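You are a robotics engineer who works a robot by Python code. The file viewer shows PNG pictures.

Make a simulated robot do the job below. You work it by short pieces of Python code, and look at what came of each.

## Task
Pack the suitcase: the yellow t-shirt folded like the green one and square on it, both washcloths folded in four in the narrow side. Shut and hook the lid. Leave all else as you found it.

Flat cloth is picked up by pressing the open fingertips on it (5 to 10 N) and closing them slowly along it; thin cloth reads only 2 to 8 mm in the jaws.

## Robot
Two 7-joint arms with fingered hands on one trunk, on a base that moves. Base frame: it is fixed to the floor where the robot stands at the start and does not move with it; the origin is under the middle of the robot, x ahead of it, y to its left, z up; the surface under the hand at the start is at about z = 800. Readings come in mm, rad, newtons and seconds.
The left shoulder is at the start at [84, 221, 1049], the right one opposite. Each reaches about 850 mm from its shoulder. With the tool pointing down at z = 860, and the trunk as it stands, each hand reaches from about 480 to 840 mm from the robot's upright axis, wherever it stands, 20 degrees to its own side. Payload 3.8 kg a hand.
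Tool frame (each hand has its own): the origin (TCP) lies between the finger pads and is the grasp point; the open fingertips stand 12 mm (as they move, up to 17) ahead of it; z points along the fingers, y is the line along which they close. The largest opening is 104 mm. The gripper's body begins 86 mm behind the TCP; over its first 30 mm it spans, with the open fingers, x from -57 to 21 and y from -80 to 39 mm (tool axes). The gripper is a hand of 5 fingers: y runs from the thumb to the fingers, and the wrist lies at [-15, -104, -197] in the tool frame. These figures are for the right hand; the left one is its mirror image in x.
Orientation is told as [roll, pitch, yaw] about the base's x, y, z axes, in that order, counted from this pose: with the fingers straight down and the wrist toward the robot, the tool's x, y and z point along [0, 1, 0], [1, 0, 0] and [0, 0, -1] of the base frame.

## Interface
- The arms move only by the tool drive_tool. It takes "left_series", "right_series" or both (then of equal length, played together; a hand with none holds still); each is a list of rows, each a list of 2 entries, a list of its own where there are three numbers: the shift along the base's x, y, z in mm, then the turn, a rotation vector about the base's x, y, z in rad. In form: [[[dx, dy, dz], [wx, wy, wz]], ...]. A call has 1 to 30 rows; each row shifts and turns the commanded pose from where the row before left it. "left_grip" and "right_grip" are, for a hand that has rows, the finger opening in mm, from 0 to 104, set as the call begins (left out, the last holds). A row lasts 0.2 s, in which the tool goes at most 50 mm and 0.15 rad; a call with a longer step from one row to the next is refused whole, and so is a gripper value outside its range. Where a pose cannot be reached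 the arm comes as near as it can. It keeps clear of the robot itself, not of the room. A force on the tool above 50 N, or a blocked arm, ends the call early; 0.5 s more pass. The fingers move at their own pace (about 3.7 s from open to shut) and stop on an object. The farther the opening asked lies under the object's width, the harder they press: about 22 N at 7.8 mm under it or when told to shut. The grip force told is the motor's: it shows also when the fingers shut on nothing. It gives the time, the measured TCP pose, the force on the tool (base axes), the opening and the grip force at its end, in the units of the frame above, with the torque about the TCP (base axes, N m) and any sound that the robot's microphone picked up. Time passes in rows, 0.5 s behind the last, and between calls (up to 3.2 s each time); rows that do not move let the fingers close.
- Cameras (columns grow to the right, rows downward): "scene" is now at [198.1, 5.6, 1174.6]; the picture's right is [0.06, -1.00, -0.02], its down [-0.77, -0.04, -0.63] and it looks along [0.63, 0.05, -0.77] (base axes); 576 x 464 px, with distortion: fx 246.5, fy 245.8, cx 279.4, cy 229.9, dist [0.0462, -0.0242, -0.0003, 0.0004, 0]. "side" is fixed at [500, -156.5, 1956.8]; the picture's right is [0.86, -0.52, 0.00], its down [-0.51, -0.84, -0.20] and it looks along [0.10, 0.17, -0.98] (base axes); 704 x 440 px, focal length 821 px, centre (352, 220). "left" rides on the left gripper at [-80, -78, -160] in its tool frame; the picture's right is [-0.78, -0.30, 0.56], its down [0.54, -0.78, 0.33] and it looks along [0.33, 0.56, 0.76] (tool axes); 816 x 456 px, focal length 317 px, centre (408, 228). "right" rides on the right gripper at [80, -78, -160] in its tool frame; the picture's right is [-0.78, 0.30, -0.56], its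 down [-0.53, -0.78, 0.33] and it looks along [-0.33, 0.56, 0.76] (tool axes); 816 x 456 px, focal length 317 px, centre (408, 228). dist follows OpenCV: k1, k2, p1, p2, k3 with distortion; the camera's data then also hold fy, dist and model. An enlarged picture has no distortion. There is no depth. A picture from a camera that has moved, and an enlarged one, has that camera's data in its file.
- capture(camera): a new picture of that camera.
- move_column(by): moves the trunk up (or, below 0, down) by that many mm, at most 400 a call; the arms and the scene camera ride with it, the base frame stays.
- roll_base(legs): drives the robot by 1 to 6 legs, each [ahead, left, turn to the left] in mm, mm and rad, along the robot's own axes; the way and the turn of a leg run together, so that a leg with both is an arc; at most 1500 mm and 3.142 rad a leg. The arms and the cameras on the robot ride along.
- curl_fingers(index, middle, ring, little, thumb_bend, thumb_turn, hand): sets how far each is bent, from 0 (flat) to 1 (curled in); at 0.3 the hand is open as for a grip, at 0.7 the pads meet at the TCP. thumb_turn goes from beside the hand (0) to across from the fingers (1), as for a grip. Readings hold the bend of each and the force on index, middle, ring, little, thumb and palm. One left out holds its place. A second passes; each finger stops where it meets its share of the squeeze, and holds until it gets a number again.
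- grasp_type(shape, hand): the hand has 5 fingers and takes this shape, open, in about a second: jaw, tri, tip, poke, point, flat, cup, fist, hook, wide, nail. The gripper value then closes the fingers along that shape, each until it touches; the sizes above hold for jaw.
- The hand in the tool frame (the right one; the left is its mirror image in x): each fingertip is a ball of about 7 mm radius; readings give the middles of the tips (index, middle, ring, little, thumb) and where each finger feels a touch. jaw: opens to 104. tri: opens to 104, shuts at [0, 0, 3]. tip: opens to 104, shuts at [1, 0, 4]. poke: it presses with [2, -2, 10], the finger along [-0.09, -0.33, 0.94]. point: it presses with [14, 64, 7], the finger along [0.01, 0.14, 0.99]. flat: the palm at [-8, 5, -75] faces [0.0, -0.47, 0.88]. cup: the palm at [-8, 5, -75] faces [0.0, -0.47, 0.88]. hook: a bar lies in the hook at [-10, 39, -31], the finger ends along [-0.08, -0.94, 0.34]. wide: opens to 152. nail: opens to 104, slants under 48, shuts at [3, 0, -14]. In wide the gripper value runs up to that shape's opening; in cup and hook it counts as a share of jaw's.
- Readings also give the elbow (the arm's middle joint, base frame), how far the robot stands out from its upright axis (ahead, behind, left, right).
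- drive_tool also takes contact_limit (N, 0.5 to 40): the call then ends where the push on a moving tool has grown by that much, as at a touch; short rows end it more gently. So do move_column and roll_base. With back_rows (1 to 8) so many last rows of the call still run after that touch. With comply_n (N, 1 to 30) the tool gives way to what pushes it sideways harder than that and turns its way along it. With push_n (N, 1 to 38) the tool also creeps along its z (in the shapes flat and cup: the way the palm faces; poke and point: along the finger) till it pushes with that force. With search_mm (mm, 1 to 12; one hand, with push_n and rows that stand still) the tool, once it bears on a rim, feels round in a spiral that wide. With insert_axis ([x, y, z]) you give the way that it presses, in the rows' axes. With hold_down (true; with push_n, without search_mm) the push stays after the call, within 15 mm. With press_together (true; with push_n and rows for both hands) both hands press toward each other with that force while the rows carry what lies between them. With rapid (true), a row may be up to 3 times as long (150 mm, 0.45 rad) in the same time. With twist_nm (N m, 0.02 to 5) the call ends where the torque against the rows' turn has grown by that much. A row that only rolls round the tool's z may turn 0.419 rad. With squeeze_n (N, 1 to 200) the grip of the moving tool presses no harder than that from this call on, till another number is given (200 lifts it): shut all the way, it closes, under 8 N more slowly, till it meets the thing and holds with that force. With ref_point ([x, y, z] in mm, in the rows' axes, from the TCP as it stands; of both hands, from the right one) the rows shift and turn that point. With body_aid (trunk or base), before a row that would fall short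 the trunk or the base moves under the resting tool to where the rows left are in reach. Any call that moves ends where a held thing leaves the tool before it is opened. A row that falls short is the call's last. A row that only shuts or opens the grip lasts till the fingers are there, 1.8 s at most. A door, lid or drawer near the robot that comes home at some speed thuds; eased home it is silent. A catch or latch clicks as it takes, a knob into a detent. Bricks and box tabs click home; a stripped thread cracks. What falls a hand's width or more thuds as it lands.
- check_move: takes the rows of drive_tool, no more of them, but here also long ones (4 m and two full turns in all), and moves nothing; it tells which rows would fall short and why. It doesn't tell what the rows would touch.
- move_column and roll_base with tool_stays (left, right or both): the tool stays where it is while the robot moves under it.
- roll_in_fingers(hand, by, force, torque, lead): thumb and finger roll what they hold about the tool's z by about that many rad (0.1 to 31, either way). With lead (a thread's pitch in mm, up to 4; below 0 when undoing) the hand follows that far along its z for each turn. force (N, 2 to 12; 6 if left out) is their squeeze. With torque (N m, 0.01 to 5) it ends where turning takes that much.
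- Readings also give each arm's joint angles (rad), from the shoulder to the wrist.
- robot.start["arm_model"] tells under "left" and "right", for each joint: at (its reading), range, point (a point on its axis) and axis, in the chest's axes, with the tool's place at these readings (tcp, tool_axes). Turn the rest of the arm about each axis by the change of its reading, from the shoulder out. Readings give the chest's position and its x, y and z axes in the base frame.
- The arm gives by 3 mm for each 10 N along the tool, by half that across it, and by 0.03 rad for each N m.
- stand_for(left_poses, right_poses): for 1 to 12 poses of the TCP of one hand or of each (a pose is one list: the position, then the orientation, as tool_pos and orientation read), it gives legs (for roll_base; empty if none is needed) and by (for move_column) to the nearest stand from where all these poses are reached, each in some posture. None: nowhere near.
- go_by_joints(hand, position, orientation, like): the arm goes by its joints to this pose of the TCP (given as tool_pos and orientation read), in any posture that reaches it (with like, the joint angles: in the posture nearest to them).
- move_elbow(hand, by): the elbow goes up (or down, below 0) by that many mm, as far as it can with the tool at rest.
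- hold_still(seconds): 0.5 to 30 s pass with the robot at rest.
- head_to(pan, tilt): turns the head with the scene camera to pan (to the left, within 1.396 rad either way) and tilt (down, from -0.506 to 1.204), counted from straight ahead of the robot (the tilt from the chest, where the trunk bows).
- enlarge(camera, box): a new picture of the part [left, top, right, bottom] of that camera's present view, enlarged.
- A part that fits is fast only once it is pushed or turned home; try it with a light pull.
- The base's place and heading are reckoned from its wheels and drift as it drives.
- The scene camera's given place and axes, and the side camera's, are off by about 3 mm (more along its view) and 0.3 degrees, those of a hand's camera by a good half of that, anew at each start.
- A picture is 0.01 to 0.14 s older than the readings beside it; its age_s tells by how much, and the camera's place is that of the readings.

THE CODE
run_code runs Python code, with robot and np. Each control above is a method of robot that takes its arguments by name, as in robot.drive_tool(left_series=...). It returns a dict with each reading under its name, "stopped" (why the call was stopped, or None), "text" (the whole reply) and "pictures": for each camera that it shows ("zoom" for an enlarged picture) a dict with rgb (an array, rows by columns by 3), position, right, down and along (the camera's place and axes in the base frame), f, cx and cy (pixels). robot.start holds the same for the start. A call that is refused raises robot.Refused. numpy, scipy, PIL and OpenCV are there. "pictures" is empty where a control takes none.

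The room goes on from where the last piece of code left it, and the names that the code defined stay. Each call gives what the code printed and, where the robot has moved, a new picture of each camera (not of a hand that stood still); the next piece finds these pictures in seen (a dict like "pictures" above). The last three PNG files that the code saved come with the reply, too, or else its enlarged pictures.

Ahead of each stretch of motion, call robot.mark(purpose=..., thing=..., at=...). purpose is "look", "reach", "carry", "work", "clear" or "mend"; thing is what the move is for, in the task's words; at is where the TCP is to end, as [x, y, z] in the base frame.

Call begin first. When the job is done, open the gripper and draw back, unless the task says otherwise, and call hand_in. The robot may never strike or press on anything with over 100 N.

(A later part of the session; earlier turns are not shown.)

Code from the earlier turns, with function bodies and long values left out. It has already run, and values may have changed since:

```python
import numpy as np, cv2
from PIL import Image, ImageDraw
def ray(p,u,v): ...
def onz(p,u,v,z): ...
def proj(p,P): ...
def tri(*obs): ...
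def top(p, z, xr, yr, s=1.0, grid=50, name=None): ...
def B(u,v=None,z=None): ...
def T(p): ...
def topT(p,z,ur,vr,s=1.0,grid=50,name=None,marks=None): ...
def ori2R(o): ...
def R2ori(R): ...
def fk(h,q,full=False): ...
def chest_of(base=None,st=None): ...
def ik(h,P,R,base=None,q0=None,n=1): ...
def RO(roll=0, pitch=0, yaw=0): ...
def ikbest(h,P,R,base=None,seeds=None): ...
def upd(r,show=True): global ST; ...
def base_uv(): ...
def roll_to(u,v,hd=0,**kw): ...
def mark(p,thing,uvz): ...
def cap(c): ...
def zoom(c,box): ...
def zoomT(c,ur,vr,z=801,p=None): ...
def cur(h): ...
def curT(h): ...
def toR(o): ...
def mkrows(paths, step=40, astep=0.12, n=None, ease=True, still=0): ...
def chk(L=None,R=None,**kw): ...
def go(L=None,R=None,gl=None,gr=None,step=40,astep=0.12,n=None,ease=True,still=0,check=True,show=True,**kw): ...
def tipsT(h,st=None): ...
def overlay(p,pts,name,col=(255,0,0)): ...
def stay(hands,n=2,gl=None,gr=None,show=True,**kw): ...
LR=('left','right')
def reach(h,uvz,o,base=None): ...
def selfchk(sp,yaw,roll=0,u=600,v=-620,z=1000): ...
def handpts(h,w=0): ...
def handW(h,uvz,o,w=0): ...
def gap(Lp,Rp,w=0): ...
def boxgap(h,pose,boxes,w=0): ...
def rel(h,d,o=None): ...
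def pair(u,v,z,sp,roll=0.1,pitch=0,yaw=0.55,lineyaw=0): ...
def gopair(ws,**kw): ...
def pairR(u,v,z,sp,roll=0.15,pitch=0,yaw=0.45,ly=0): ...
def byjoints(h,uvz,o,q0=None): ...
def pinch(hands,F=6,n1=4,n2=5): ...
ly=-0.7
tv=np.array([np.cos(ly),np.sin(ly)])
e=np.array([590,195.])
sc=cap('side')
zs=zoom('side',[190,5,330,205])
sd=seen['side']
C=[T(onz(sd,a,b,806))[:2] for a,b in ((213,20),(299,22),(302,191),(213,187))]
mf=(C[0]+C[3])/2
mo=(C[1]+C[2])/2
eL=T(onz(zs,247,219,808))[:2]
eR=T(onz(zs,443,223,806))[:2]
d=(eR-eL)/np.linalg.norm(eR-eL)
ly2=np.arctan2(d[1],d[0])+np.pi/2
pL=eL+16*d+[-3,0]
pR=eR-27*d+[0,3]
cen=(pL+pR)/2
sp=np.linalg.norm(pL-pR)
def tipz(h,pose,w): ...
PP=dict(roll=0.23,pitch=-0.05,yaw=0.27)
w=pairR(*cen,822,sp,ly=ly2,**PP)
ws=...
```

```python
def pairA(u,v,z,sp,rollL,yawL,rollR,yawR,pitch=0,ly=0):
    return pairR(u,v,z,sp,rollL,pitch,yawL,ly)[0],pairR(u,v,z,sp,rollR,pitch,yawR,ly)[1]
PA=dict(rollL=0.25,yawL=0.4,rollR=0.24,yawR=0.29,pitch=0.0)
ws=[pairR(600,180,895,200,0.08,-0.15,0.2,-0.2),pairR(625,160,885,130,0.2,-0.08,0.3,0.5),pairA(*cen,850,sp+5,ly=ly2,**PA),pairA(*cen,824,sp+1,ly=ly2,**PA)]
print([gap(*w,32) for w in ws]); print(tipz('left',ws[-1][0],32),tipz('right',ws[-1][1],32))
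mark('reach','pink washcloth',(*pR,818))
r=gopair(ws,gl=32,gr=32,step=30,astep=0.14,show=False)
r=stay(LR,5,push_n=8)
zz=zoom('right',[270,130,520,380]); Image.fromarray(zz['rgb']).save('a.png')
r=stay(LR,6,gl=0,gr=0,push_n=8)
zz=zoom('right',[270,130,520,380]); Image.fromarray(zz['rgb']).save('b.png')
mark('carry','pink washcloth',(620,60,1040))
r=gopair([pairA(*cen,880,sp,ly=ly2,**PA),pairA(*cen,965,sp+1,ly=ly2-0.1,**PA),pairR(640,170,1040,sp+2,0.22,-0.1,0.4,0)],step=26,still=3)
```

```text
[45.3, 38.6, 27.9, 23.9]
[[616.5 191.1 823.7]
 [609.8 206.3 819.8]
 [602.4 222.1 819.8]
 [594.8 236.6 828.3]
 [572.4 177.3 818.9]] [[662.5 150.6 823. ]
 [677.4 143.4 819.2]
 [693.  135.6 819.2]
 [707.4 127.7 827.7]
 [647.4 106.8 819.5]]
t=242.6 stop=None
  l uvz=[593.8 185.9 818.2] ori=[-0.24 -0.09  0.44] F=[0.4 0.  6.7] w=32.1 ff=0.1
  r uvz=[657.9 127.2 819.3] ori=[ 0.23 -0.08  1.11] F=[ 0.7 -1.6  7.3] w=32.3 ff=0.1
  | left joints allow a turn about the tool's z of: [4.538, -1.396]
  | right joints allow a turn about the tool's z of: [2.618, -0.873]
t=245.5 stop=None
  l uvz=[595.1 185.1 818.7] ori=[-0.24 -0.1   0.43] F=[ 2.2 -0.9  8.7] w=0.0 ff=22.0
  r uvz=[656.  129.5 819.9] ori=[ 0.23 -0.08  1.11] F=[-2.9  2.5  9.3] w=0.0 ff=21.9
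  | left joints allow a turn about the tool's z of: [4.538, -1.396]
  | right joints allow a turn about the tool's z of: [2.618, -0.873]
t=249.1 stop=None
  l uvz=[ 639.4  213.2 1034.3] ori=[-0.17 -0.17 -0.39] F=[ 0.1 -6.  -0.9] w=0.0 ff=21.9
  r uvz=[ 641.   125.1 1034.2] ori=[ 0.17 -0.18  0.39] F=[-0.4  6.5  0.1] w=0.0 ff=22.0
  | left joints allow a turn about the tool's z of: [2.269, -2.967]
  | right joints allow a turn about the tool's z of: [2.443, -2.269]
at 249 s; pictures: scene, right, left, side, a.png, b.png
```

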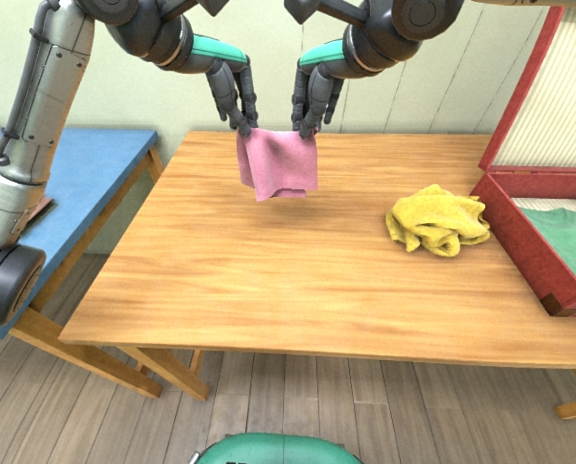

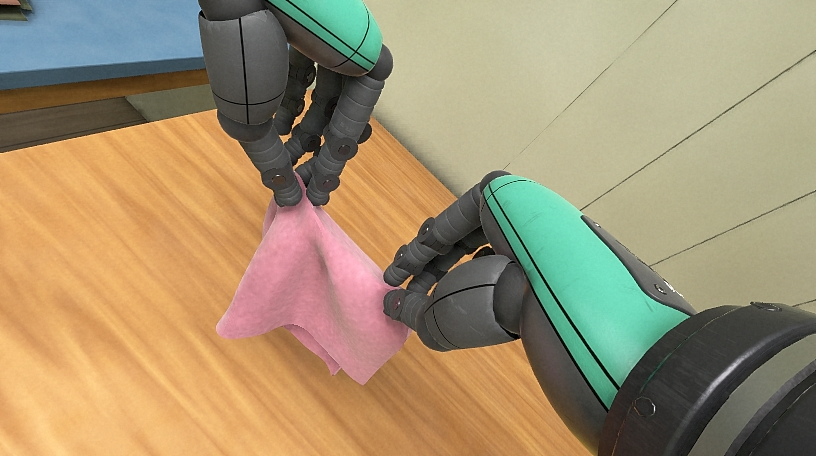

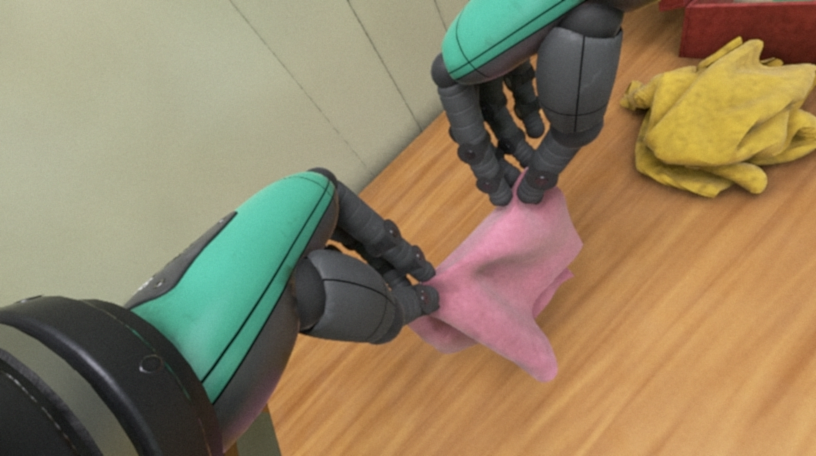

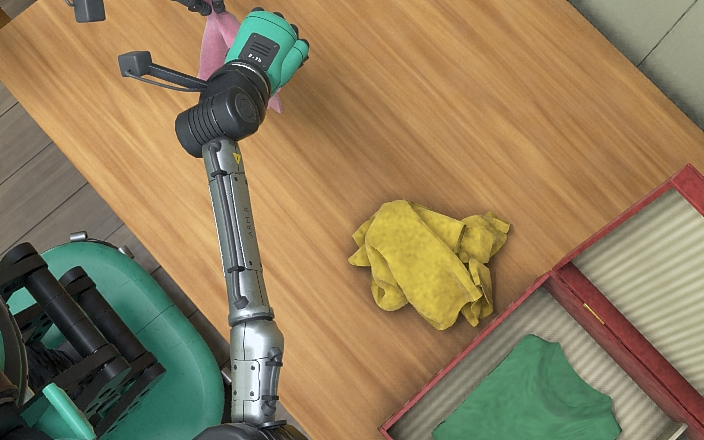

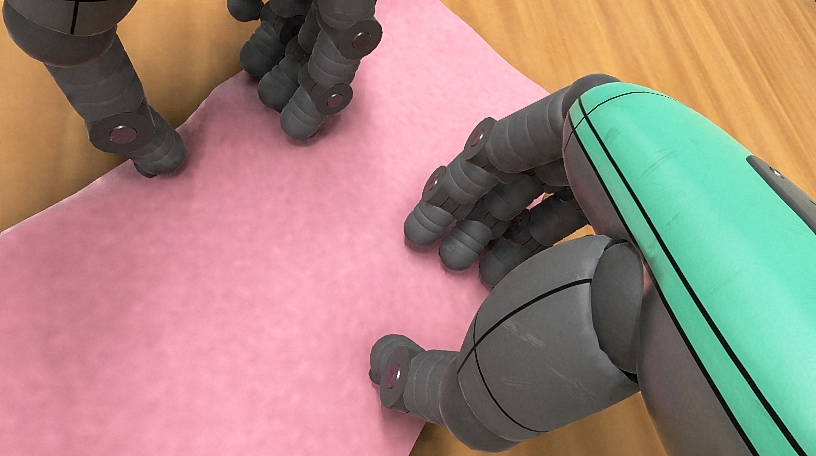

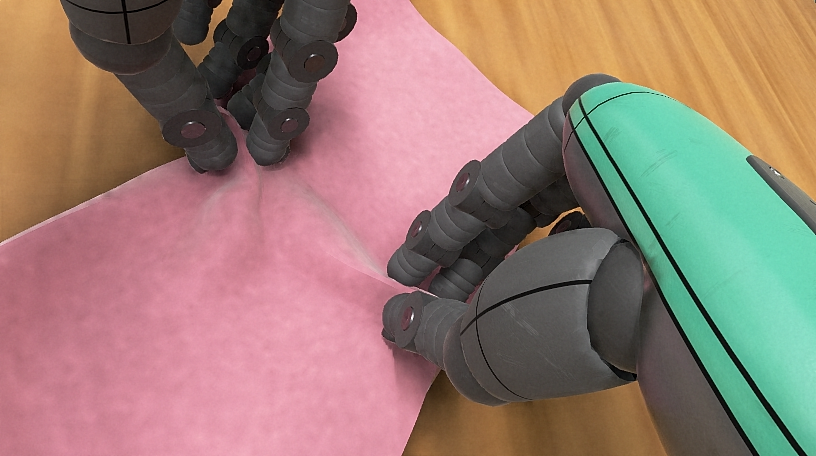

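```python
mark('carry','pink washcloth',(600,-720,1048))
r=gopair([pairR(620,200,1048,86,0.25,-0.05,0.33,0)],step=15,show=False)
r=roll_to(62,-735)
zs=zoom('scene',[170,60,330,290])
```

```text
t=255.5 stop=None
  l uvz=[ 603.4 -615.7 1048. ] ori=[-0.22 -0.13 -0.32] F=[ 0.4 -4.4 -0.6] w=0.0 ff=21.6
  r uvz=[ 603.9 -703.6 1048.4] ori=[ 0.22 -0.13  0.32] F=[-0.6  5.2  0. ] w=0.0 ff=21.7
base (array([  52.5, -725.7]), 0.0)
at 256 s; pictures: scene, right, left, side, 334_zoom.png
```

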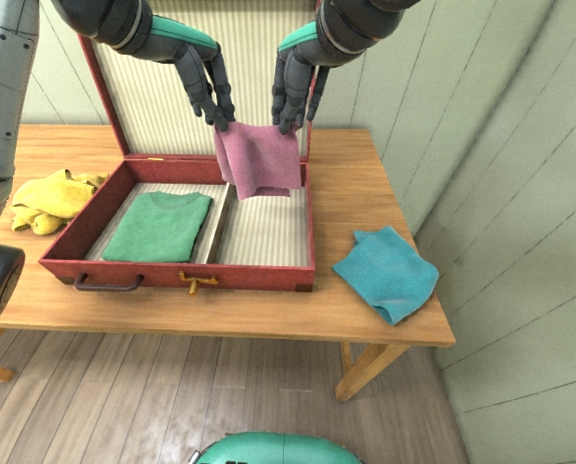

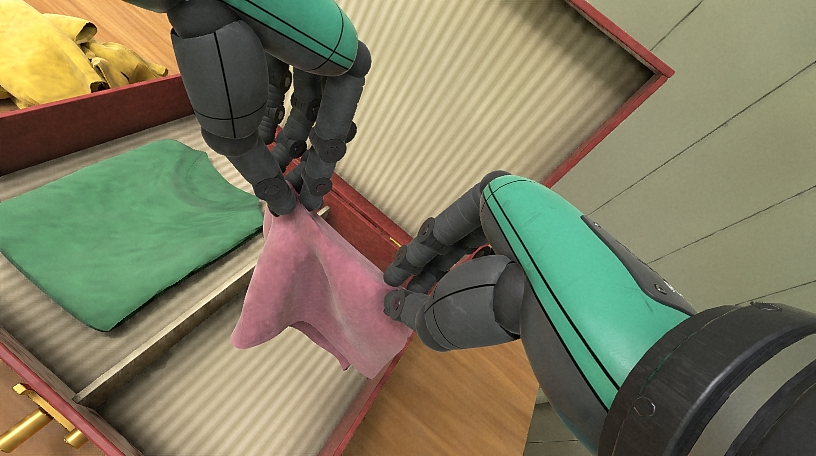

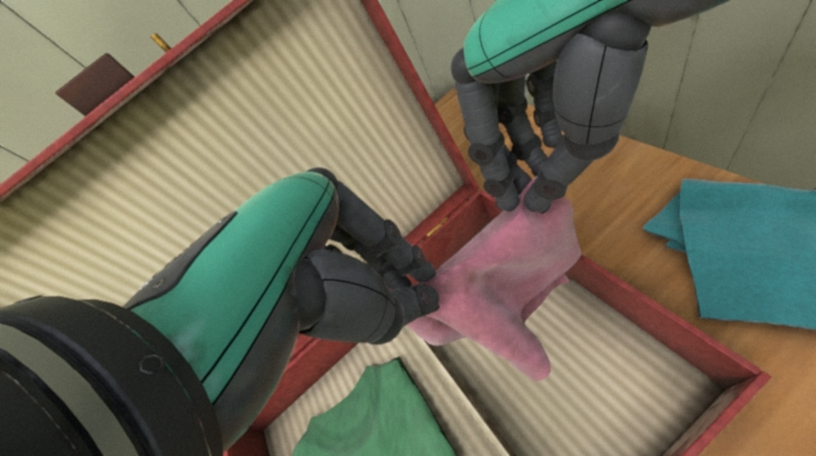

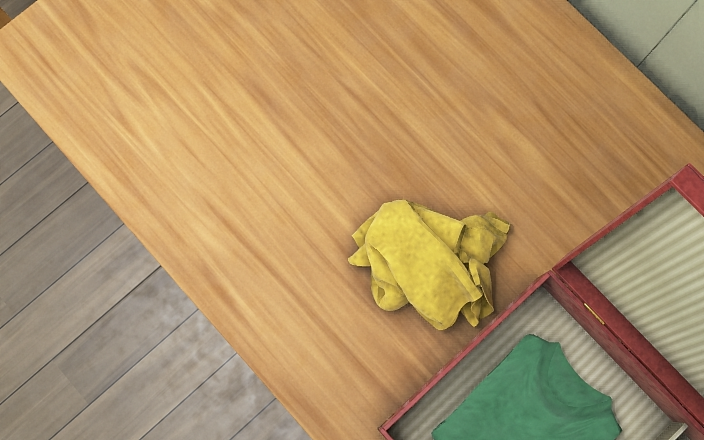

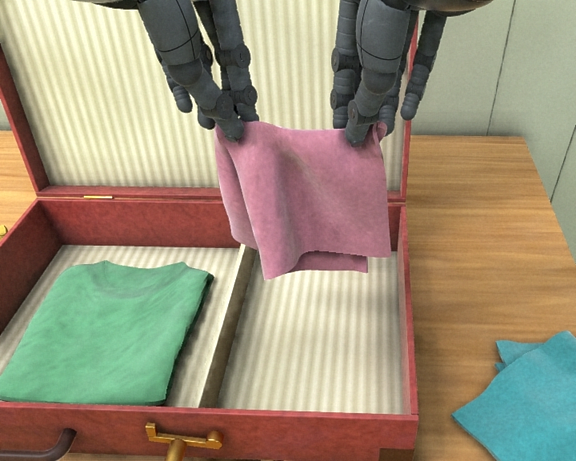

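```python
sc=seen['scene'];rc=seen['right'];lc=seen['left']
print('FR rim',[T(onz(*o,875)).round(0) for o in ((sc,315,269),(lc,770,375))])
print('div top near',[T(onz(*o,853)).round(0) for o in ((rc,77,398),(rc,240,272),(lc,505,445),(lc,440,360))])
print('right rim',[T(onz(*o,875)).round(0) for o in ((rc,325,455),(rc,375,385),(lc,750,378),(lc,600,282))])
print('back rim',[T(onz(*o,875)).round(0) for o in ((rc,390,255),(lc,480,205),(sc,310,165))])
for n,o in dict(lobe=[(zs,265,279),(rc,235,347),(lc,541,380)],nearR=[(zs,390,257),(rc,371,379),(lc,582,252)],inner=[(zs,367,272),(rc,345,371),(lc,568,281)],farL=[(zs,234,240),(lc,436,345)]).items():
    X,e=tri(*o); print(n,T(X).round(1),e)
```

```text
FR rim [array([ 456., -760.,  875.]), array([ 458., -766.,  875.])]
div top near [array([ 460., -571.,  853.]), array([ 610., -567.,  853.]), array([ 539., -578.,  853.]), array([ 637., -575.,  853.])]
right rim [array([ 538., -752.,  875.]), array([ 609., -754.,  875.]), array([ 464., -755.,  875.]), array([ 580., -750.,  875.])]
back rim [array([ 745., -676.,  875.]), array([ 747., -741.,  875.]), array([ 755., -757.,  875.])]
lobe [ 540.2 -636.8  943.8] [6.9, 5.3, 1.7]
nearR [ 590.6 -737.3  933.1] [4.5, 1.1, 3.4]
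inner [ 586.9 -716.3  916.3] [3.4, 1.9, 1.5]
farL [ 621.2 -586.   922.2] [4.0, 4.0]
at 256 s; pictures: none, as the robot has not moved
```

```python
WALLS=[((453,-575,800),(757,-568,854)),((453,-762,800),(757,-755,877)),((750,-762,800),(757,-305,877)),((453,-762,800),(460,-305,877)),((760,-762,877),(900,-305,1200))]
ws=[pairR(588,-663,985,84,0.25,0,0.33),pairR(590,-663,942,84,0.25,0.03,0.33),pairR(610,-663,925,84,0.25,0.05,0.33),pairR(655,-663,898,84,0.22,0.08,0.38),pairR(690,-662,880,84,0.19,0.08,0.45),pairR(710,-661,871,84,0.17,0.05,0.5)]
for w in ws[-3:]: print(gap(*w,22),boxgap('left',w[0],WALLS,22),boxgap('right',w[1],WALLS,22))
```

```text
16.8 [38.9, 115.1, 56.8, 157.2, 37.0] [116.8, 20.5, 56.8, 157.2, 37.0]
21.7 [24.7, 112.3, 17.7, 187.6, 0.2] [110.1, 12.8, 17.7, 187.6, 0.2]
22.9 [18.9, 110.1, -3.7, 199.8, -12.0] [106.9, 14.6, -3.7, 199.8, -12.0]
at 256 s; pictures: none, as the robot has not moved
```

```python
def lidgap(h,pose,w=0,u0=760,ang=0.3):
    a=handW(h,*pose,w); a=a[a[:,2]+a[:,3]>877]
    return round(float(((u0-a[:,0])*np.cos(ang)+(a[:,2]-877)*np.sin(ang)-a[:,3]).min()),1)
ws=[pairR(588,-663,985,84,0.25,0,0.33),pairR(590,-663,942,84,0.25,0.0,0.33),pairR(610,-663,925,84,0.25,0.0,0.33),pairR(655,-663,898,84,0.23,-0.08,0.36),pairR(686,-662,880,84,0.2,-0.15,0.4),pairR(704,-662,870,84,0.19,-0.2,0.42)]
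for w in ws[-2:]: print(gap(*w,22),boxgap('left',w[0],WALLS[:4],22),boxgap('right',w[1],WALLS[:4],22),lidgap('right',w[1],22))
r=gopair(ws,step=18)
zz=zoom('right',[200,130,480,420])
```

```text
14.1 [30.0, 114.1, 27.4, 158.5] [111.5, 14.6, 27.4, 158.5] 32.9
15.0 [23.5, 112.5, 7.8, 148.4] [109.4, 11.6, 7.8, 148.4] 16.0
t=260.2 stop=None
  l uvz=[ 704.2 -618.7  869.9] ori=[-0.09 -0.26 -0.42] F=[ 0.  -0.8 -0.2] w=0.0 ff=22.2
  r uvz=[ 703.9 -702.9  870. ] ori=[ 0.09 -0.26  0.43] F=[-0.3  1.1 -0.4] w=0.0 ff=22.2
  | left joints allow a turn about the tool's z of: [1.745, -1.745]
  | right joints allow a turn about the tool's z of: [2.094, -0.175]
at 260 s; pictures: scene, right, left, side, 338_zoom.png
```

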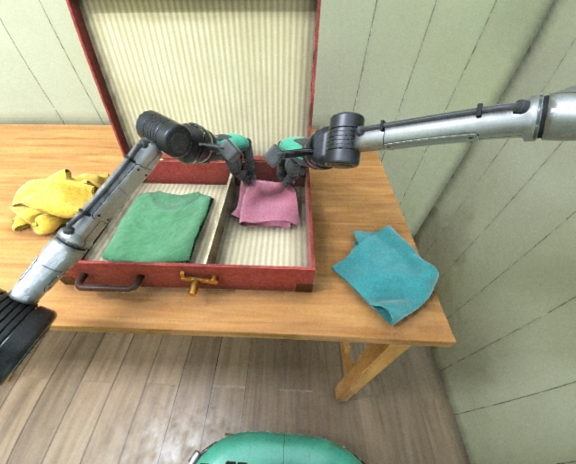

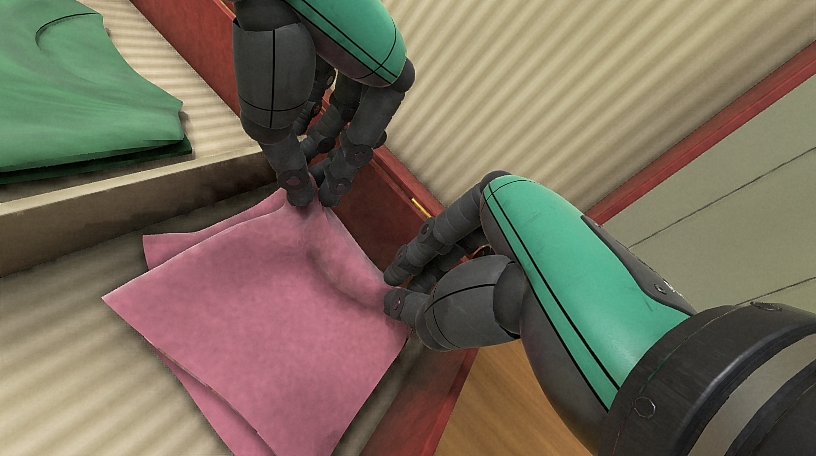

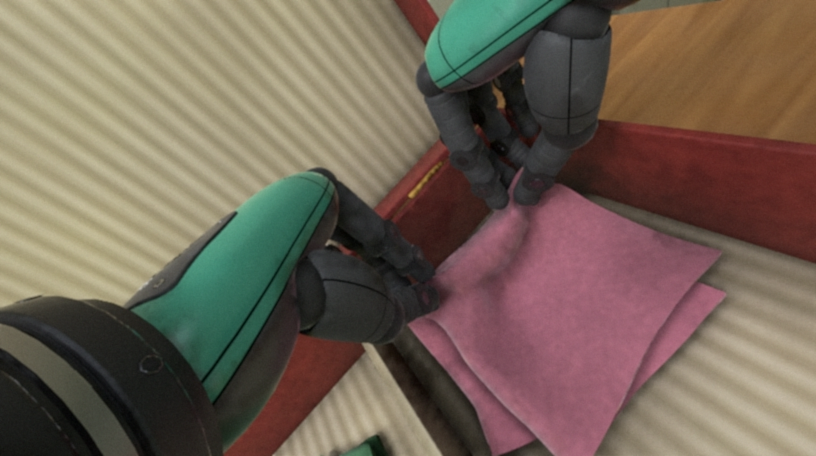

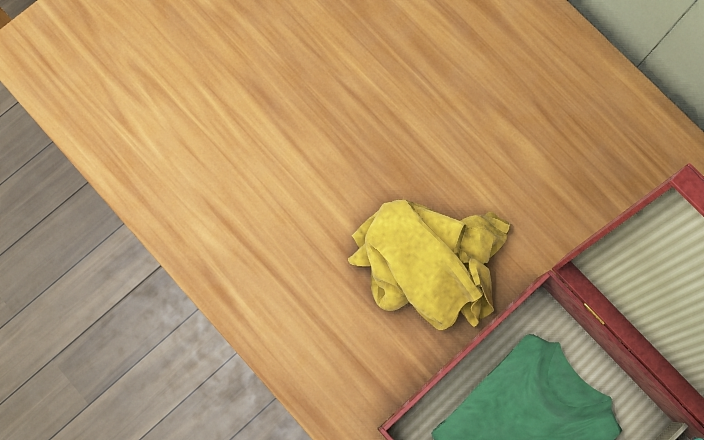

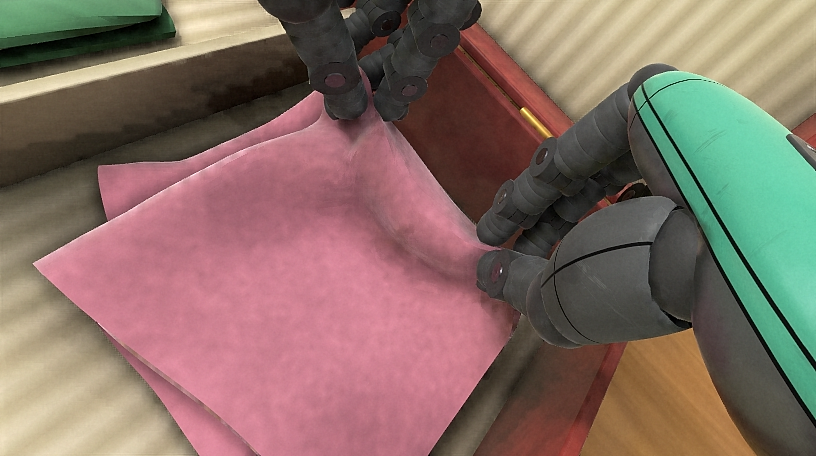

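```python
w=pairR(707,-662,862,84,0.19,-0.22,0.42); print(boxgap('left',w[0],WALLS[:4],22),boxgap('right',w[1],WALLS[:4],22),lidgap('right',w[1],22))
r=gopair([w],step=8,show=False)
mark('clear','pink washcloth',(680,-705,930))
r=stay(LR,5,gl=22,gr=22,show=False)
r=gopair([pairR(700,-662,900,86,0.2,-0.2,0.42),pairR(670,-690,950,120,0.15,-0.1,0.45)],step=25)
zs=zoom('scene',[200,150,330,260]); topT(zs,815,(540,790),(-780,-550),3,name='a.png');
```

```text
[16.9, 111.3, 3.5, 139.5] [108.6, 10.8, 3.5, 139.5] 12.2
t=265.0 stop=None
  l uvz=[ 669.8 -629.9  950.7] ori=[-0.09 -0.16 -0.45] F=[ 0.   0.  -0.2] w=23.7 ff=0.1
  r uvz=[ 669.8 -750.2  950.5] ori=[ 0.1  -0.15  0.45] F=[-0.4  0.7 -0.2] w=23.2 ff=0.1
  | left joints allow a turn about the tool's z of: [1.92, -2.793]
  | right joints allow a turn about the tool's z of: [2.443, -1.745]
at 265 s; pictures: scene, right, left, side, a.png
```

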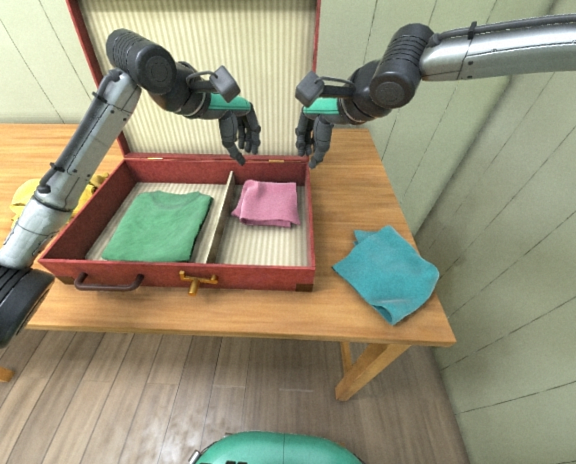

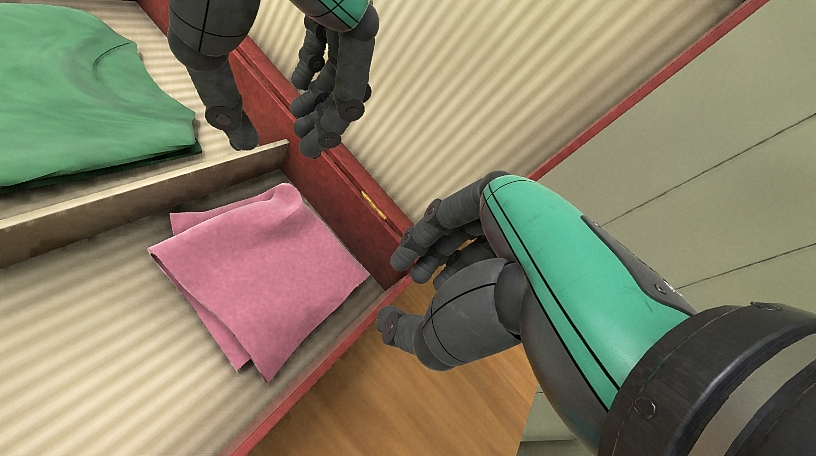

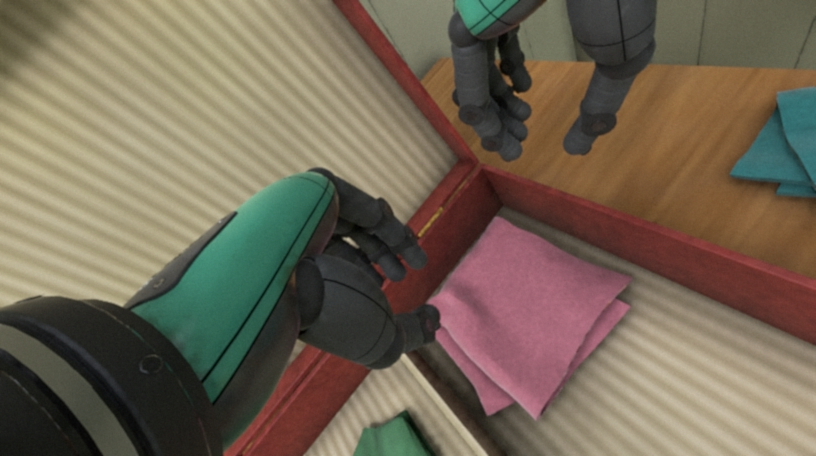

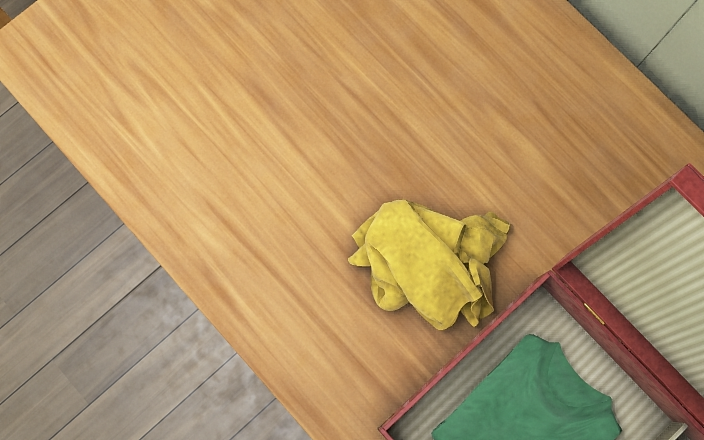

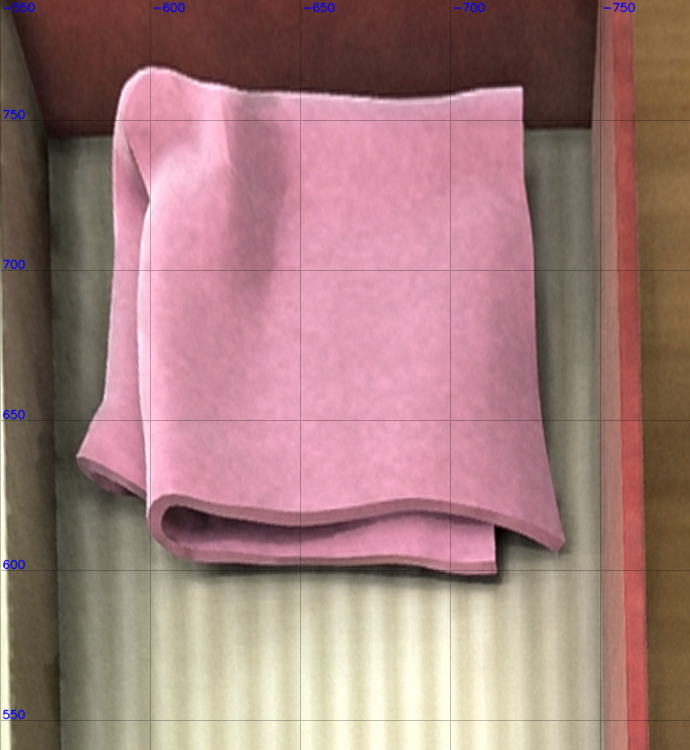

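```python
mark('mend','blue washcloth',(590,-870,816))
r=go(L=[((630,-760,945),(-0.05,-0.08,-0.6)),((600,-850,905),(0,0,-0.85)),((592,-866,858),(0,0,-0.9))],R=[((630,-900,965),(0.05,-0.08,0.4)),((600,-1000,985),(0,0,0.3)),((590,-1020,990),(0,0,0.3))],gl=24,step=32)
zs=zoom('scene',[325,215,445,330]); zl=zoom('left',[340,200,560,380]); zr=zoomT('right',(520,630),(-950,-830),z=806)
a=topT(zs,805,(500,640),(-960,-820),4); b=topT(zl,805,(500,640),(-960,-820),4); c=topT(zr,805,(500,640),(-960,-820),4)
Image.fromarray(np.hstack([a,b,c])).save('a.png')
```

```text
t=267.7 stop=None
  l uvz=[ 592.1 -866.6  857.6] ori=[-0.01  0.   -0.9 ] F=[ 0.4 -0.1 -0.4] w=25.1 ff=0.0
  r uvz=[  589.7 -1019.5   989.7] ori=[-0.   0.   0.3] F=[-0.   0.5 -0.3] w=23.2 ff=0.0
  | left joints allow a turn about the tool's z of: [1.222, -1.745]
  | right joints allow a turn about the tool's z of: [2.967, -2.443]
at 268 s; pictures: scene, right, left, side, a.png
```

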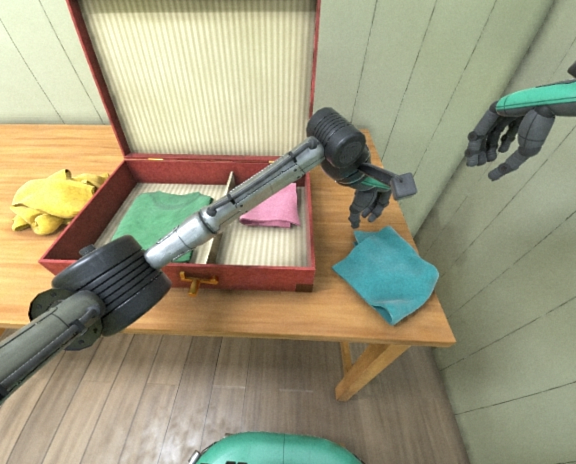

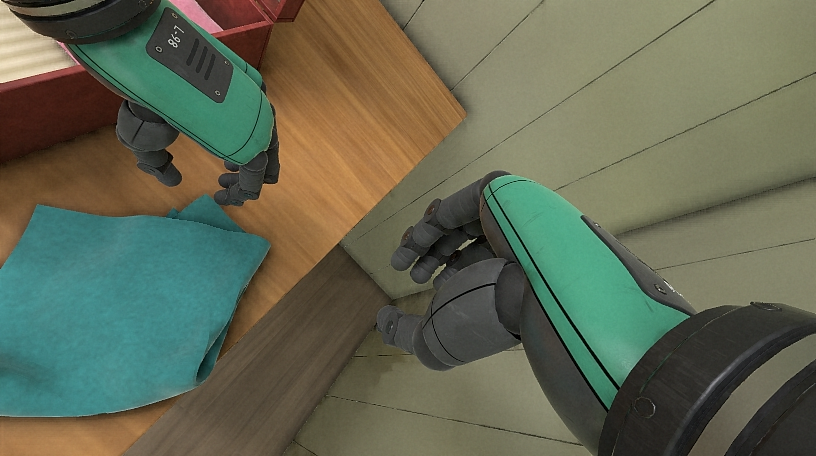

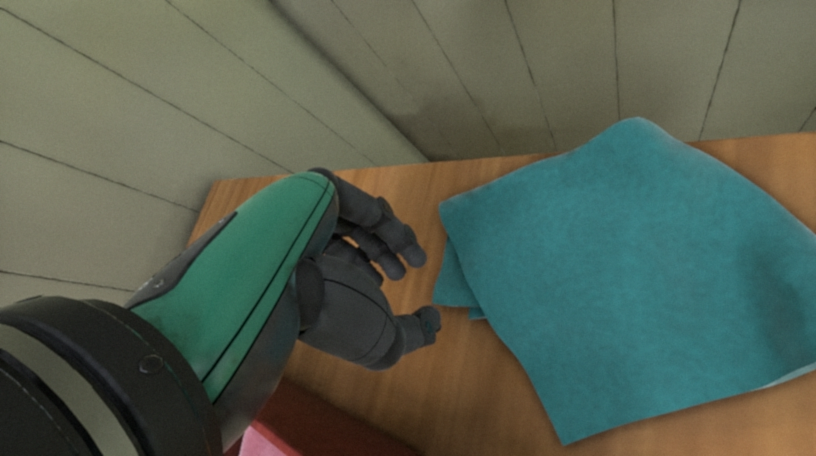

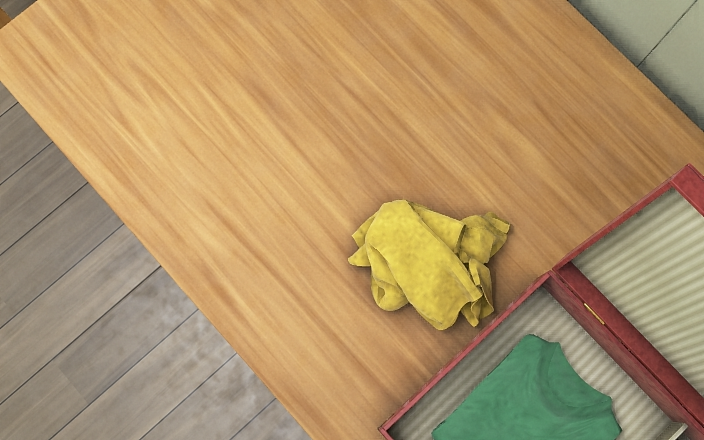

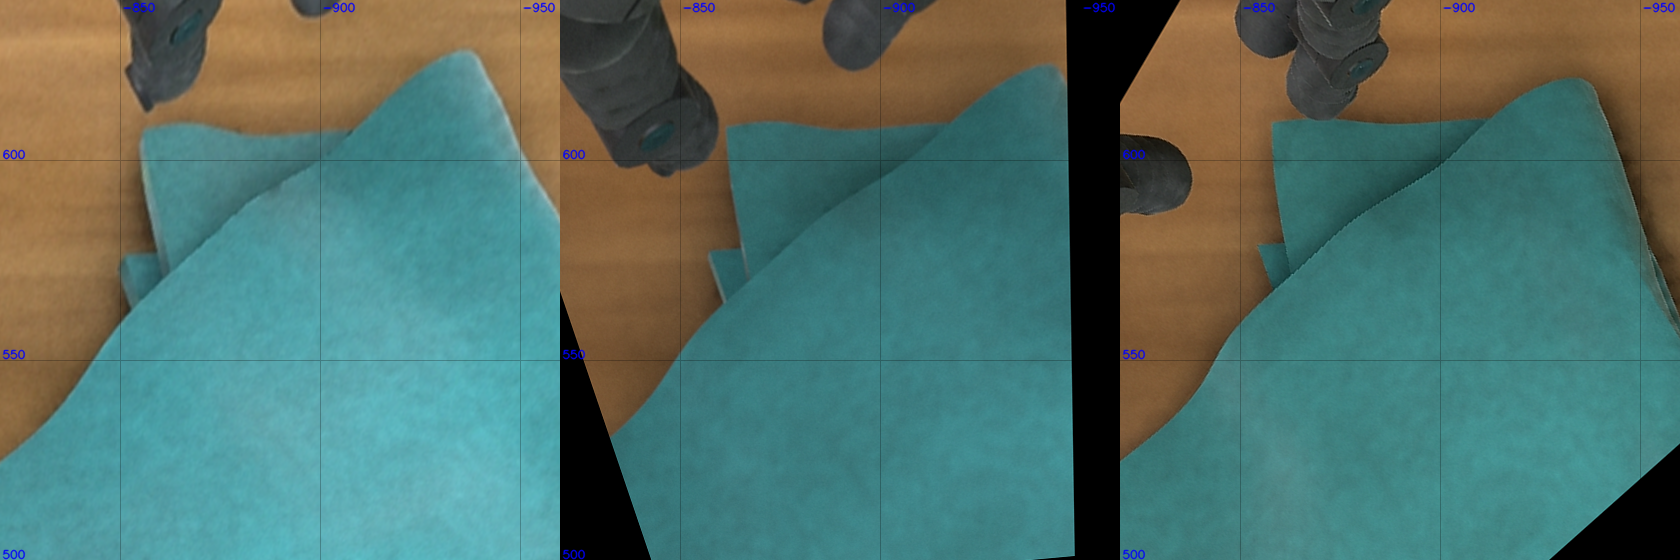

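```python
r=go(L=[((595,-876,835),None),((595,-876,818),None)],gl=21,step=14,show=False)
r=pinch(['left'],6,4,5)
r=go(L=[((590,-874,850),None),((560,-875,920),None)],step=15)
zr=zoom('right',[0,100,330,420])
```

```text
t=271.9 stop=None
  l uvz=[ 596.2 -876.4  812.6] ori=[-0.   -0.01 -0.9 ] F=[ 1.1 -0.   6.6] w=3.9 ff=22.2
  r uvz=[  589.6 -1019.4   989.3] ori=[-0.   0.   0.3] F=[-0.1  0.5 -0.3] w=23.2 ff=0.0
  | left joints allow a turn about the tool's z of: [1.222, -1.571]
t=273.0 stop=stopped in row 4 (left hand): the held thing left the tool; the commanded pose is now the measured one
  l uvz=[ 589.1 -874.   848.7] ori=[-0.   -0.01 -0.9 ] F=[ 0.5 -0.2 -0.2] w=0.0 ff=3.6
  r uvz=[  589.8 -1019.6   989.4] ori=[-0.   0.   0.3] F=[-0.2  0.4 -0.4] w=23.2 ff=0.1
  | left joints allow a turn about the tool's z of: [1.222, -1.745]
  | stopped in row 4 (left hand): the held thing left the tool; the commanded pose is now the measured one
at 273 s; pictures: scene, left, side, 360_zoom.png
```

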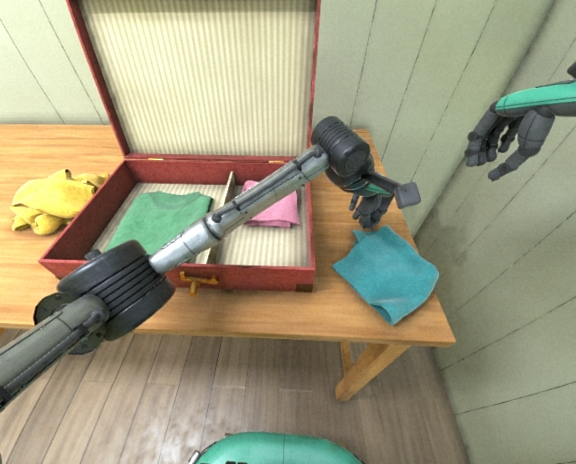

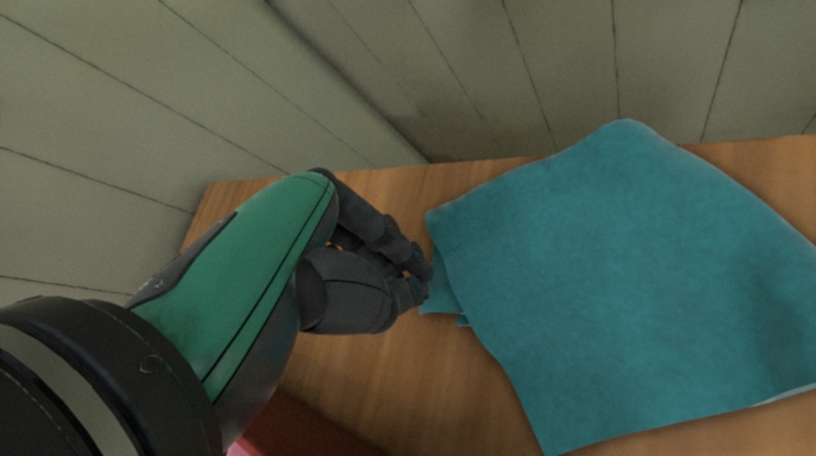

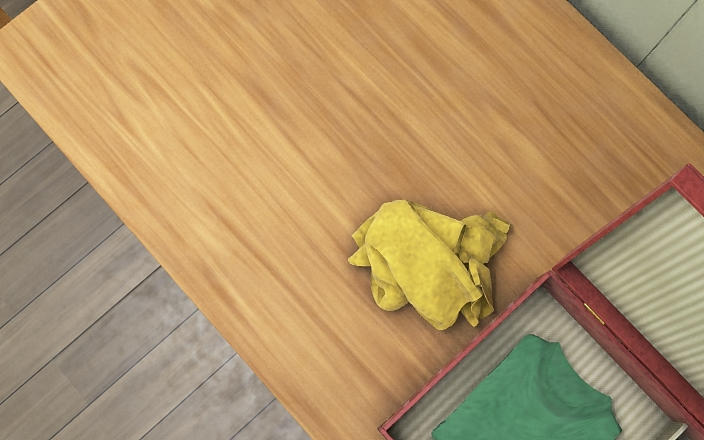

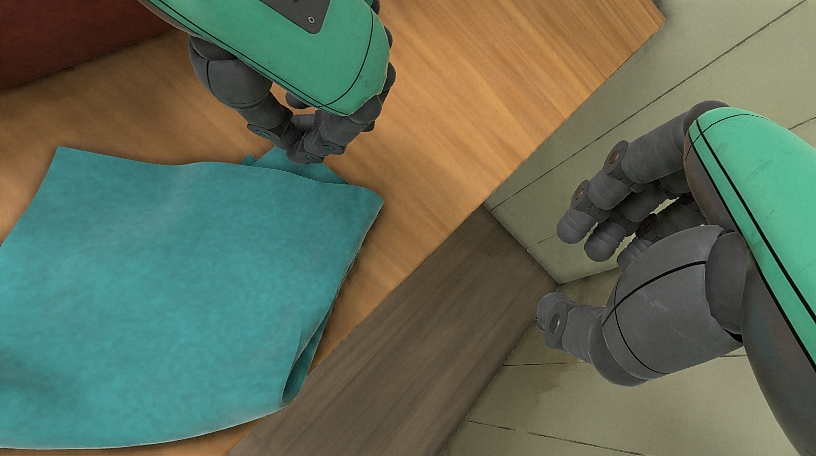

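```python
lc=seen['left']; zl=zoom('left',[440,330,720,456])
c=T(onz(lc,543,455,808))[:2]; print(c, T(onz(zr,57,147,808)))
lc0=None
e1=T(onz(lc,497,360,810))[:2]-c; e2=T(onz(lc,640,428,808))[:2]-c; e1/=np.linalg.norm(e1); e2/=np.linalg.norm(e2); print(e1,e2)
p=c+27*e1+13*e2; yw=np.arctan2(e1[1],e1[0]); print(p,yw)
print(boxgap('left',((p[0],p[1],812),(0,0,yw)),[((450,-768,800),(760,-300,877))],30))
```

```text
[ 513.68471056 -808.3717946 ] [ 512.58138525 -803.94028081  808.        ]
[ 0.64116682 -0.76740153] [-0.80059424 -0.59920686]
[ 520.58848943 -836.88132518] -0.8747785491086352
[18.3]
at 274 s; pictures: 362_zoom.png
```

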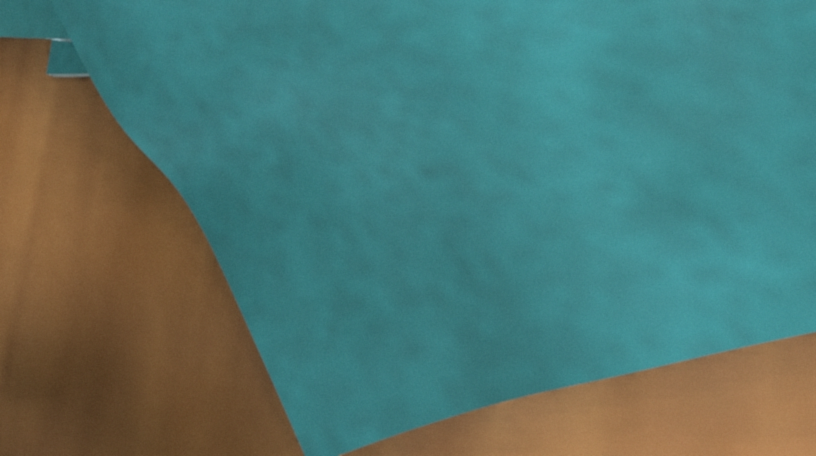

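```python
mark('mend','blue washcloth',(p[0],p[1],816))
r=go(L=[((555,-855,852),(0,0,yw)),((p[0],p[1],840),(0,0,yw)),((p[0],p[1],820),(0,0,yw))],gl=32,step=14,show=False)
r=pinch(['left'],6,4,6)
r=go(L=[((520,-845,860),None),((525,-865,930),None)],step=15)
zr=zoom('right',[0,100,330,420])
```

```text
t=279.8 stop=None
  l uvz=[ 520.5 -837.1  814.6] ori=[-0.   -0.   -0.87] F=[-0.2  0.5  5.7] w=0.0 ff=22.3
  r uvz=[  589.3 -1019.5   989.6] ori=[-0.   0.   0.3] F=[-0.2  0.4 -0.5] w=23.2 ff=0.0
  | left joints allow a turn about the tool's z of: [2.269, -1.222]
t=282.0 stop=None
  l uvz=[ 525.  -865.1  926.6] ori=[-0.    0.   -0.87] F=[ 0.2 -0.  -0.3] w=0.0 ff=21.5
  r uvz=[  589.8 -1019.7   989.2] ori=[-0.   0.   0.3] F=[-0.3  0.2 -0.7] w=23.2 ff=0.1
  | left joints allow a turn about the tool's z of: [2.094, -2.094]
at 282 s; pictures: scene, left, side, 369_zoom.png
```

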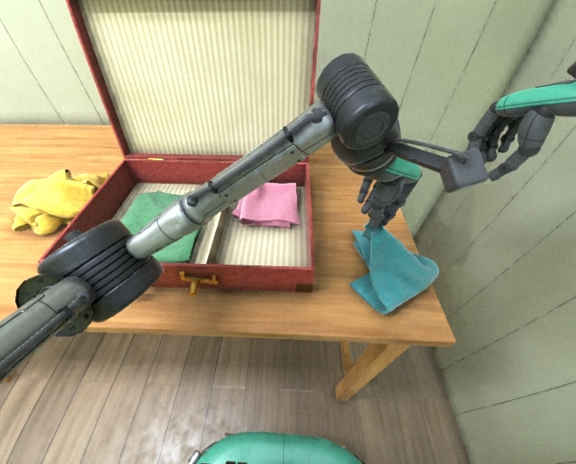

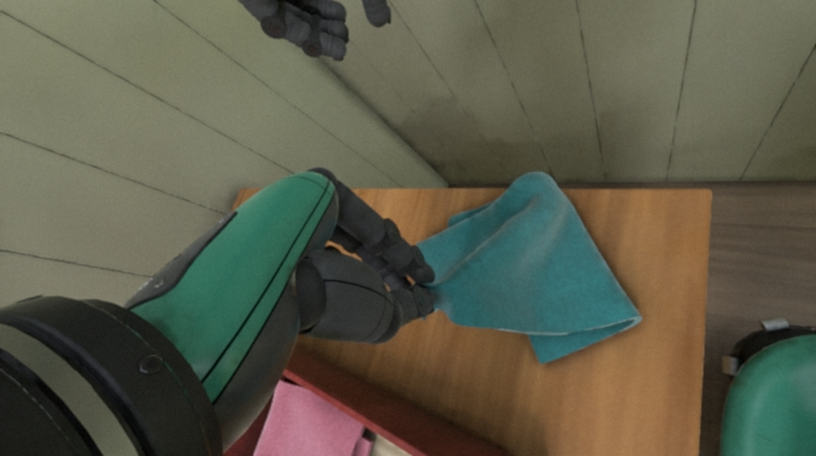

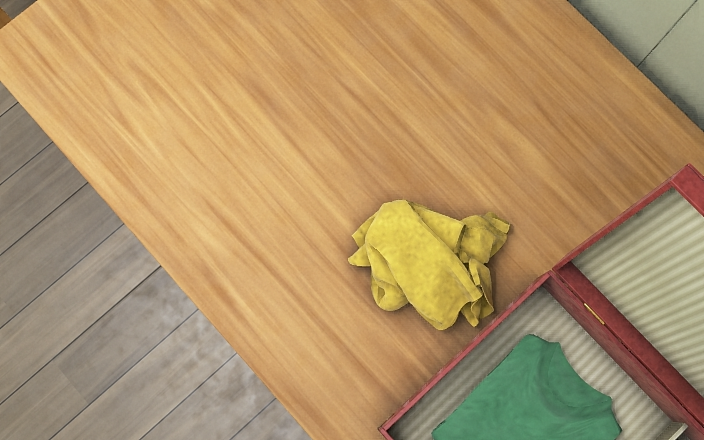

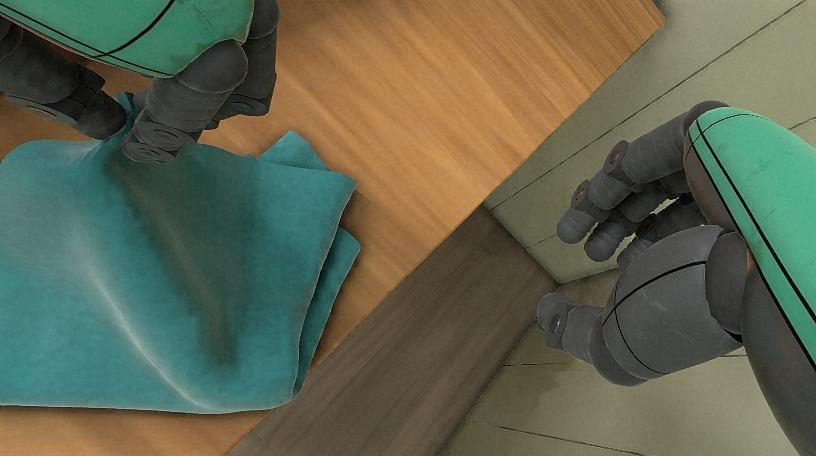

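```python
mark('carry','blue washcloth',(600,120,1260))
r=go(L=[((545,-880,1080),(0,-0.25,-0.8)),((570,-850,1215),(0,-0.5,-0.6)),((590,-740,1255),(0,-0.6,-0.4))],R=[((590,-1040,990),None),((590,-1050,990),None),((590,-1050,990),None)],step=32,still=2)
sc=seen['scene']; zs=zoom('scene',[200,0,480,280])
```

```text
t=285.4 stop=None
  l uvz=[ 590.4 -739.6 1254.7] ori=[ 0.01 -0.6  -0.41] F=[ 0.1  0.1 -0.3] w=0.0 ff=22.0
  r uvz=[  590.3 -1050.5   990.3] ori=[-0.   0.   0.3] F=[ 0.   0.2 -0.1] w=23.2 ff=0.0
  | left joints allow a turn about the tool's z of: [2.269, -2.443]
  | right joints allow a turn about the tool's z of: [2.967, -2.269]
at 285 s; pictures: scene, right, left, side, 373_zoom.png
```

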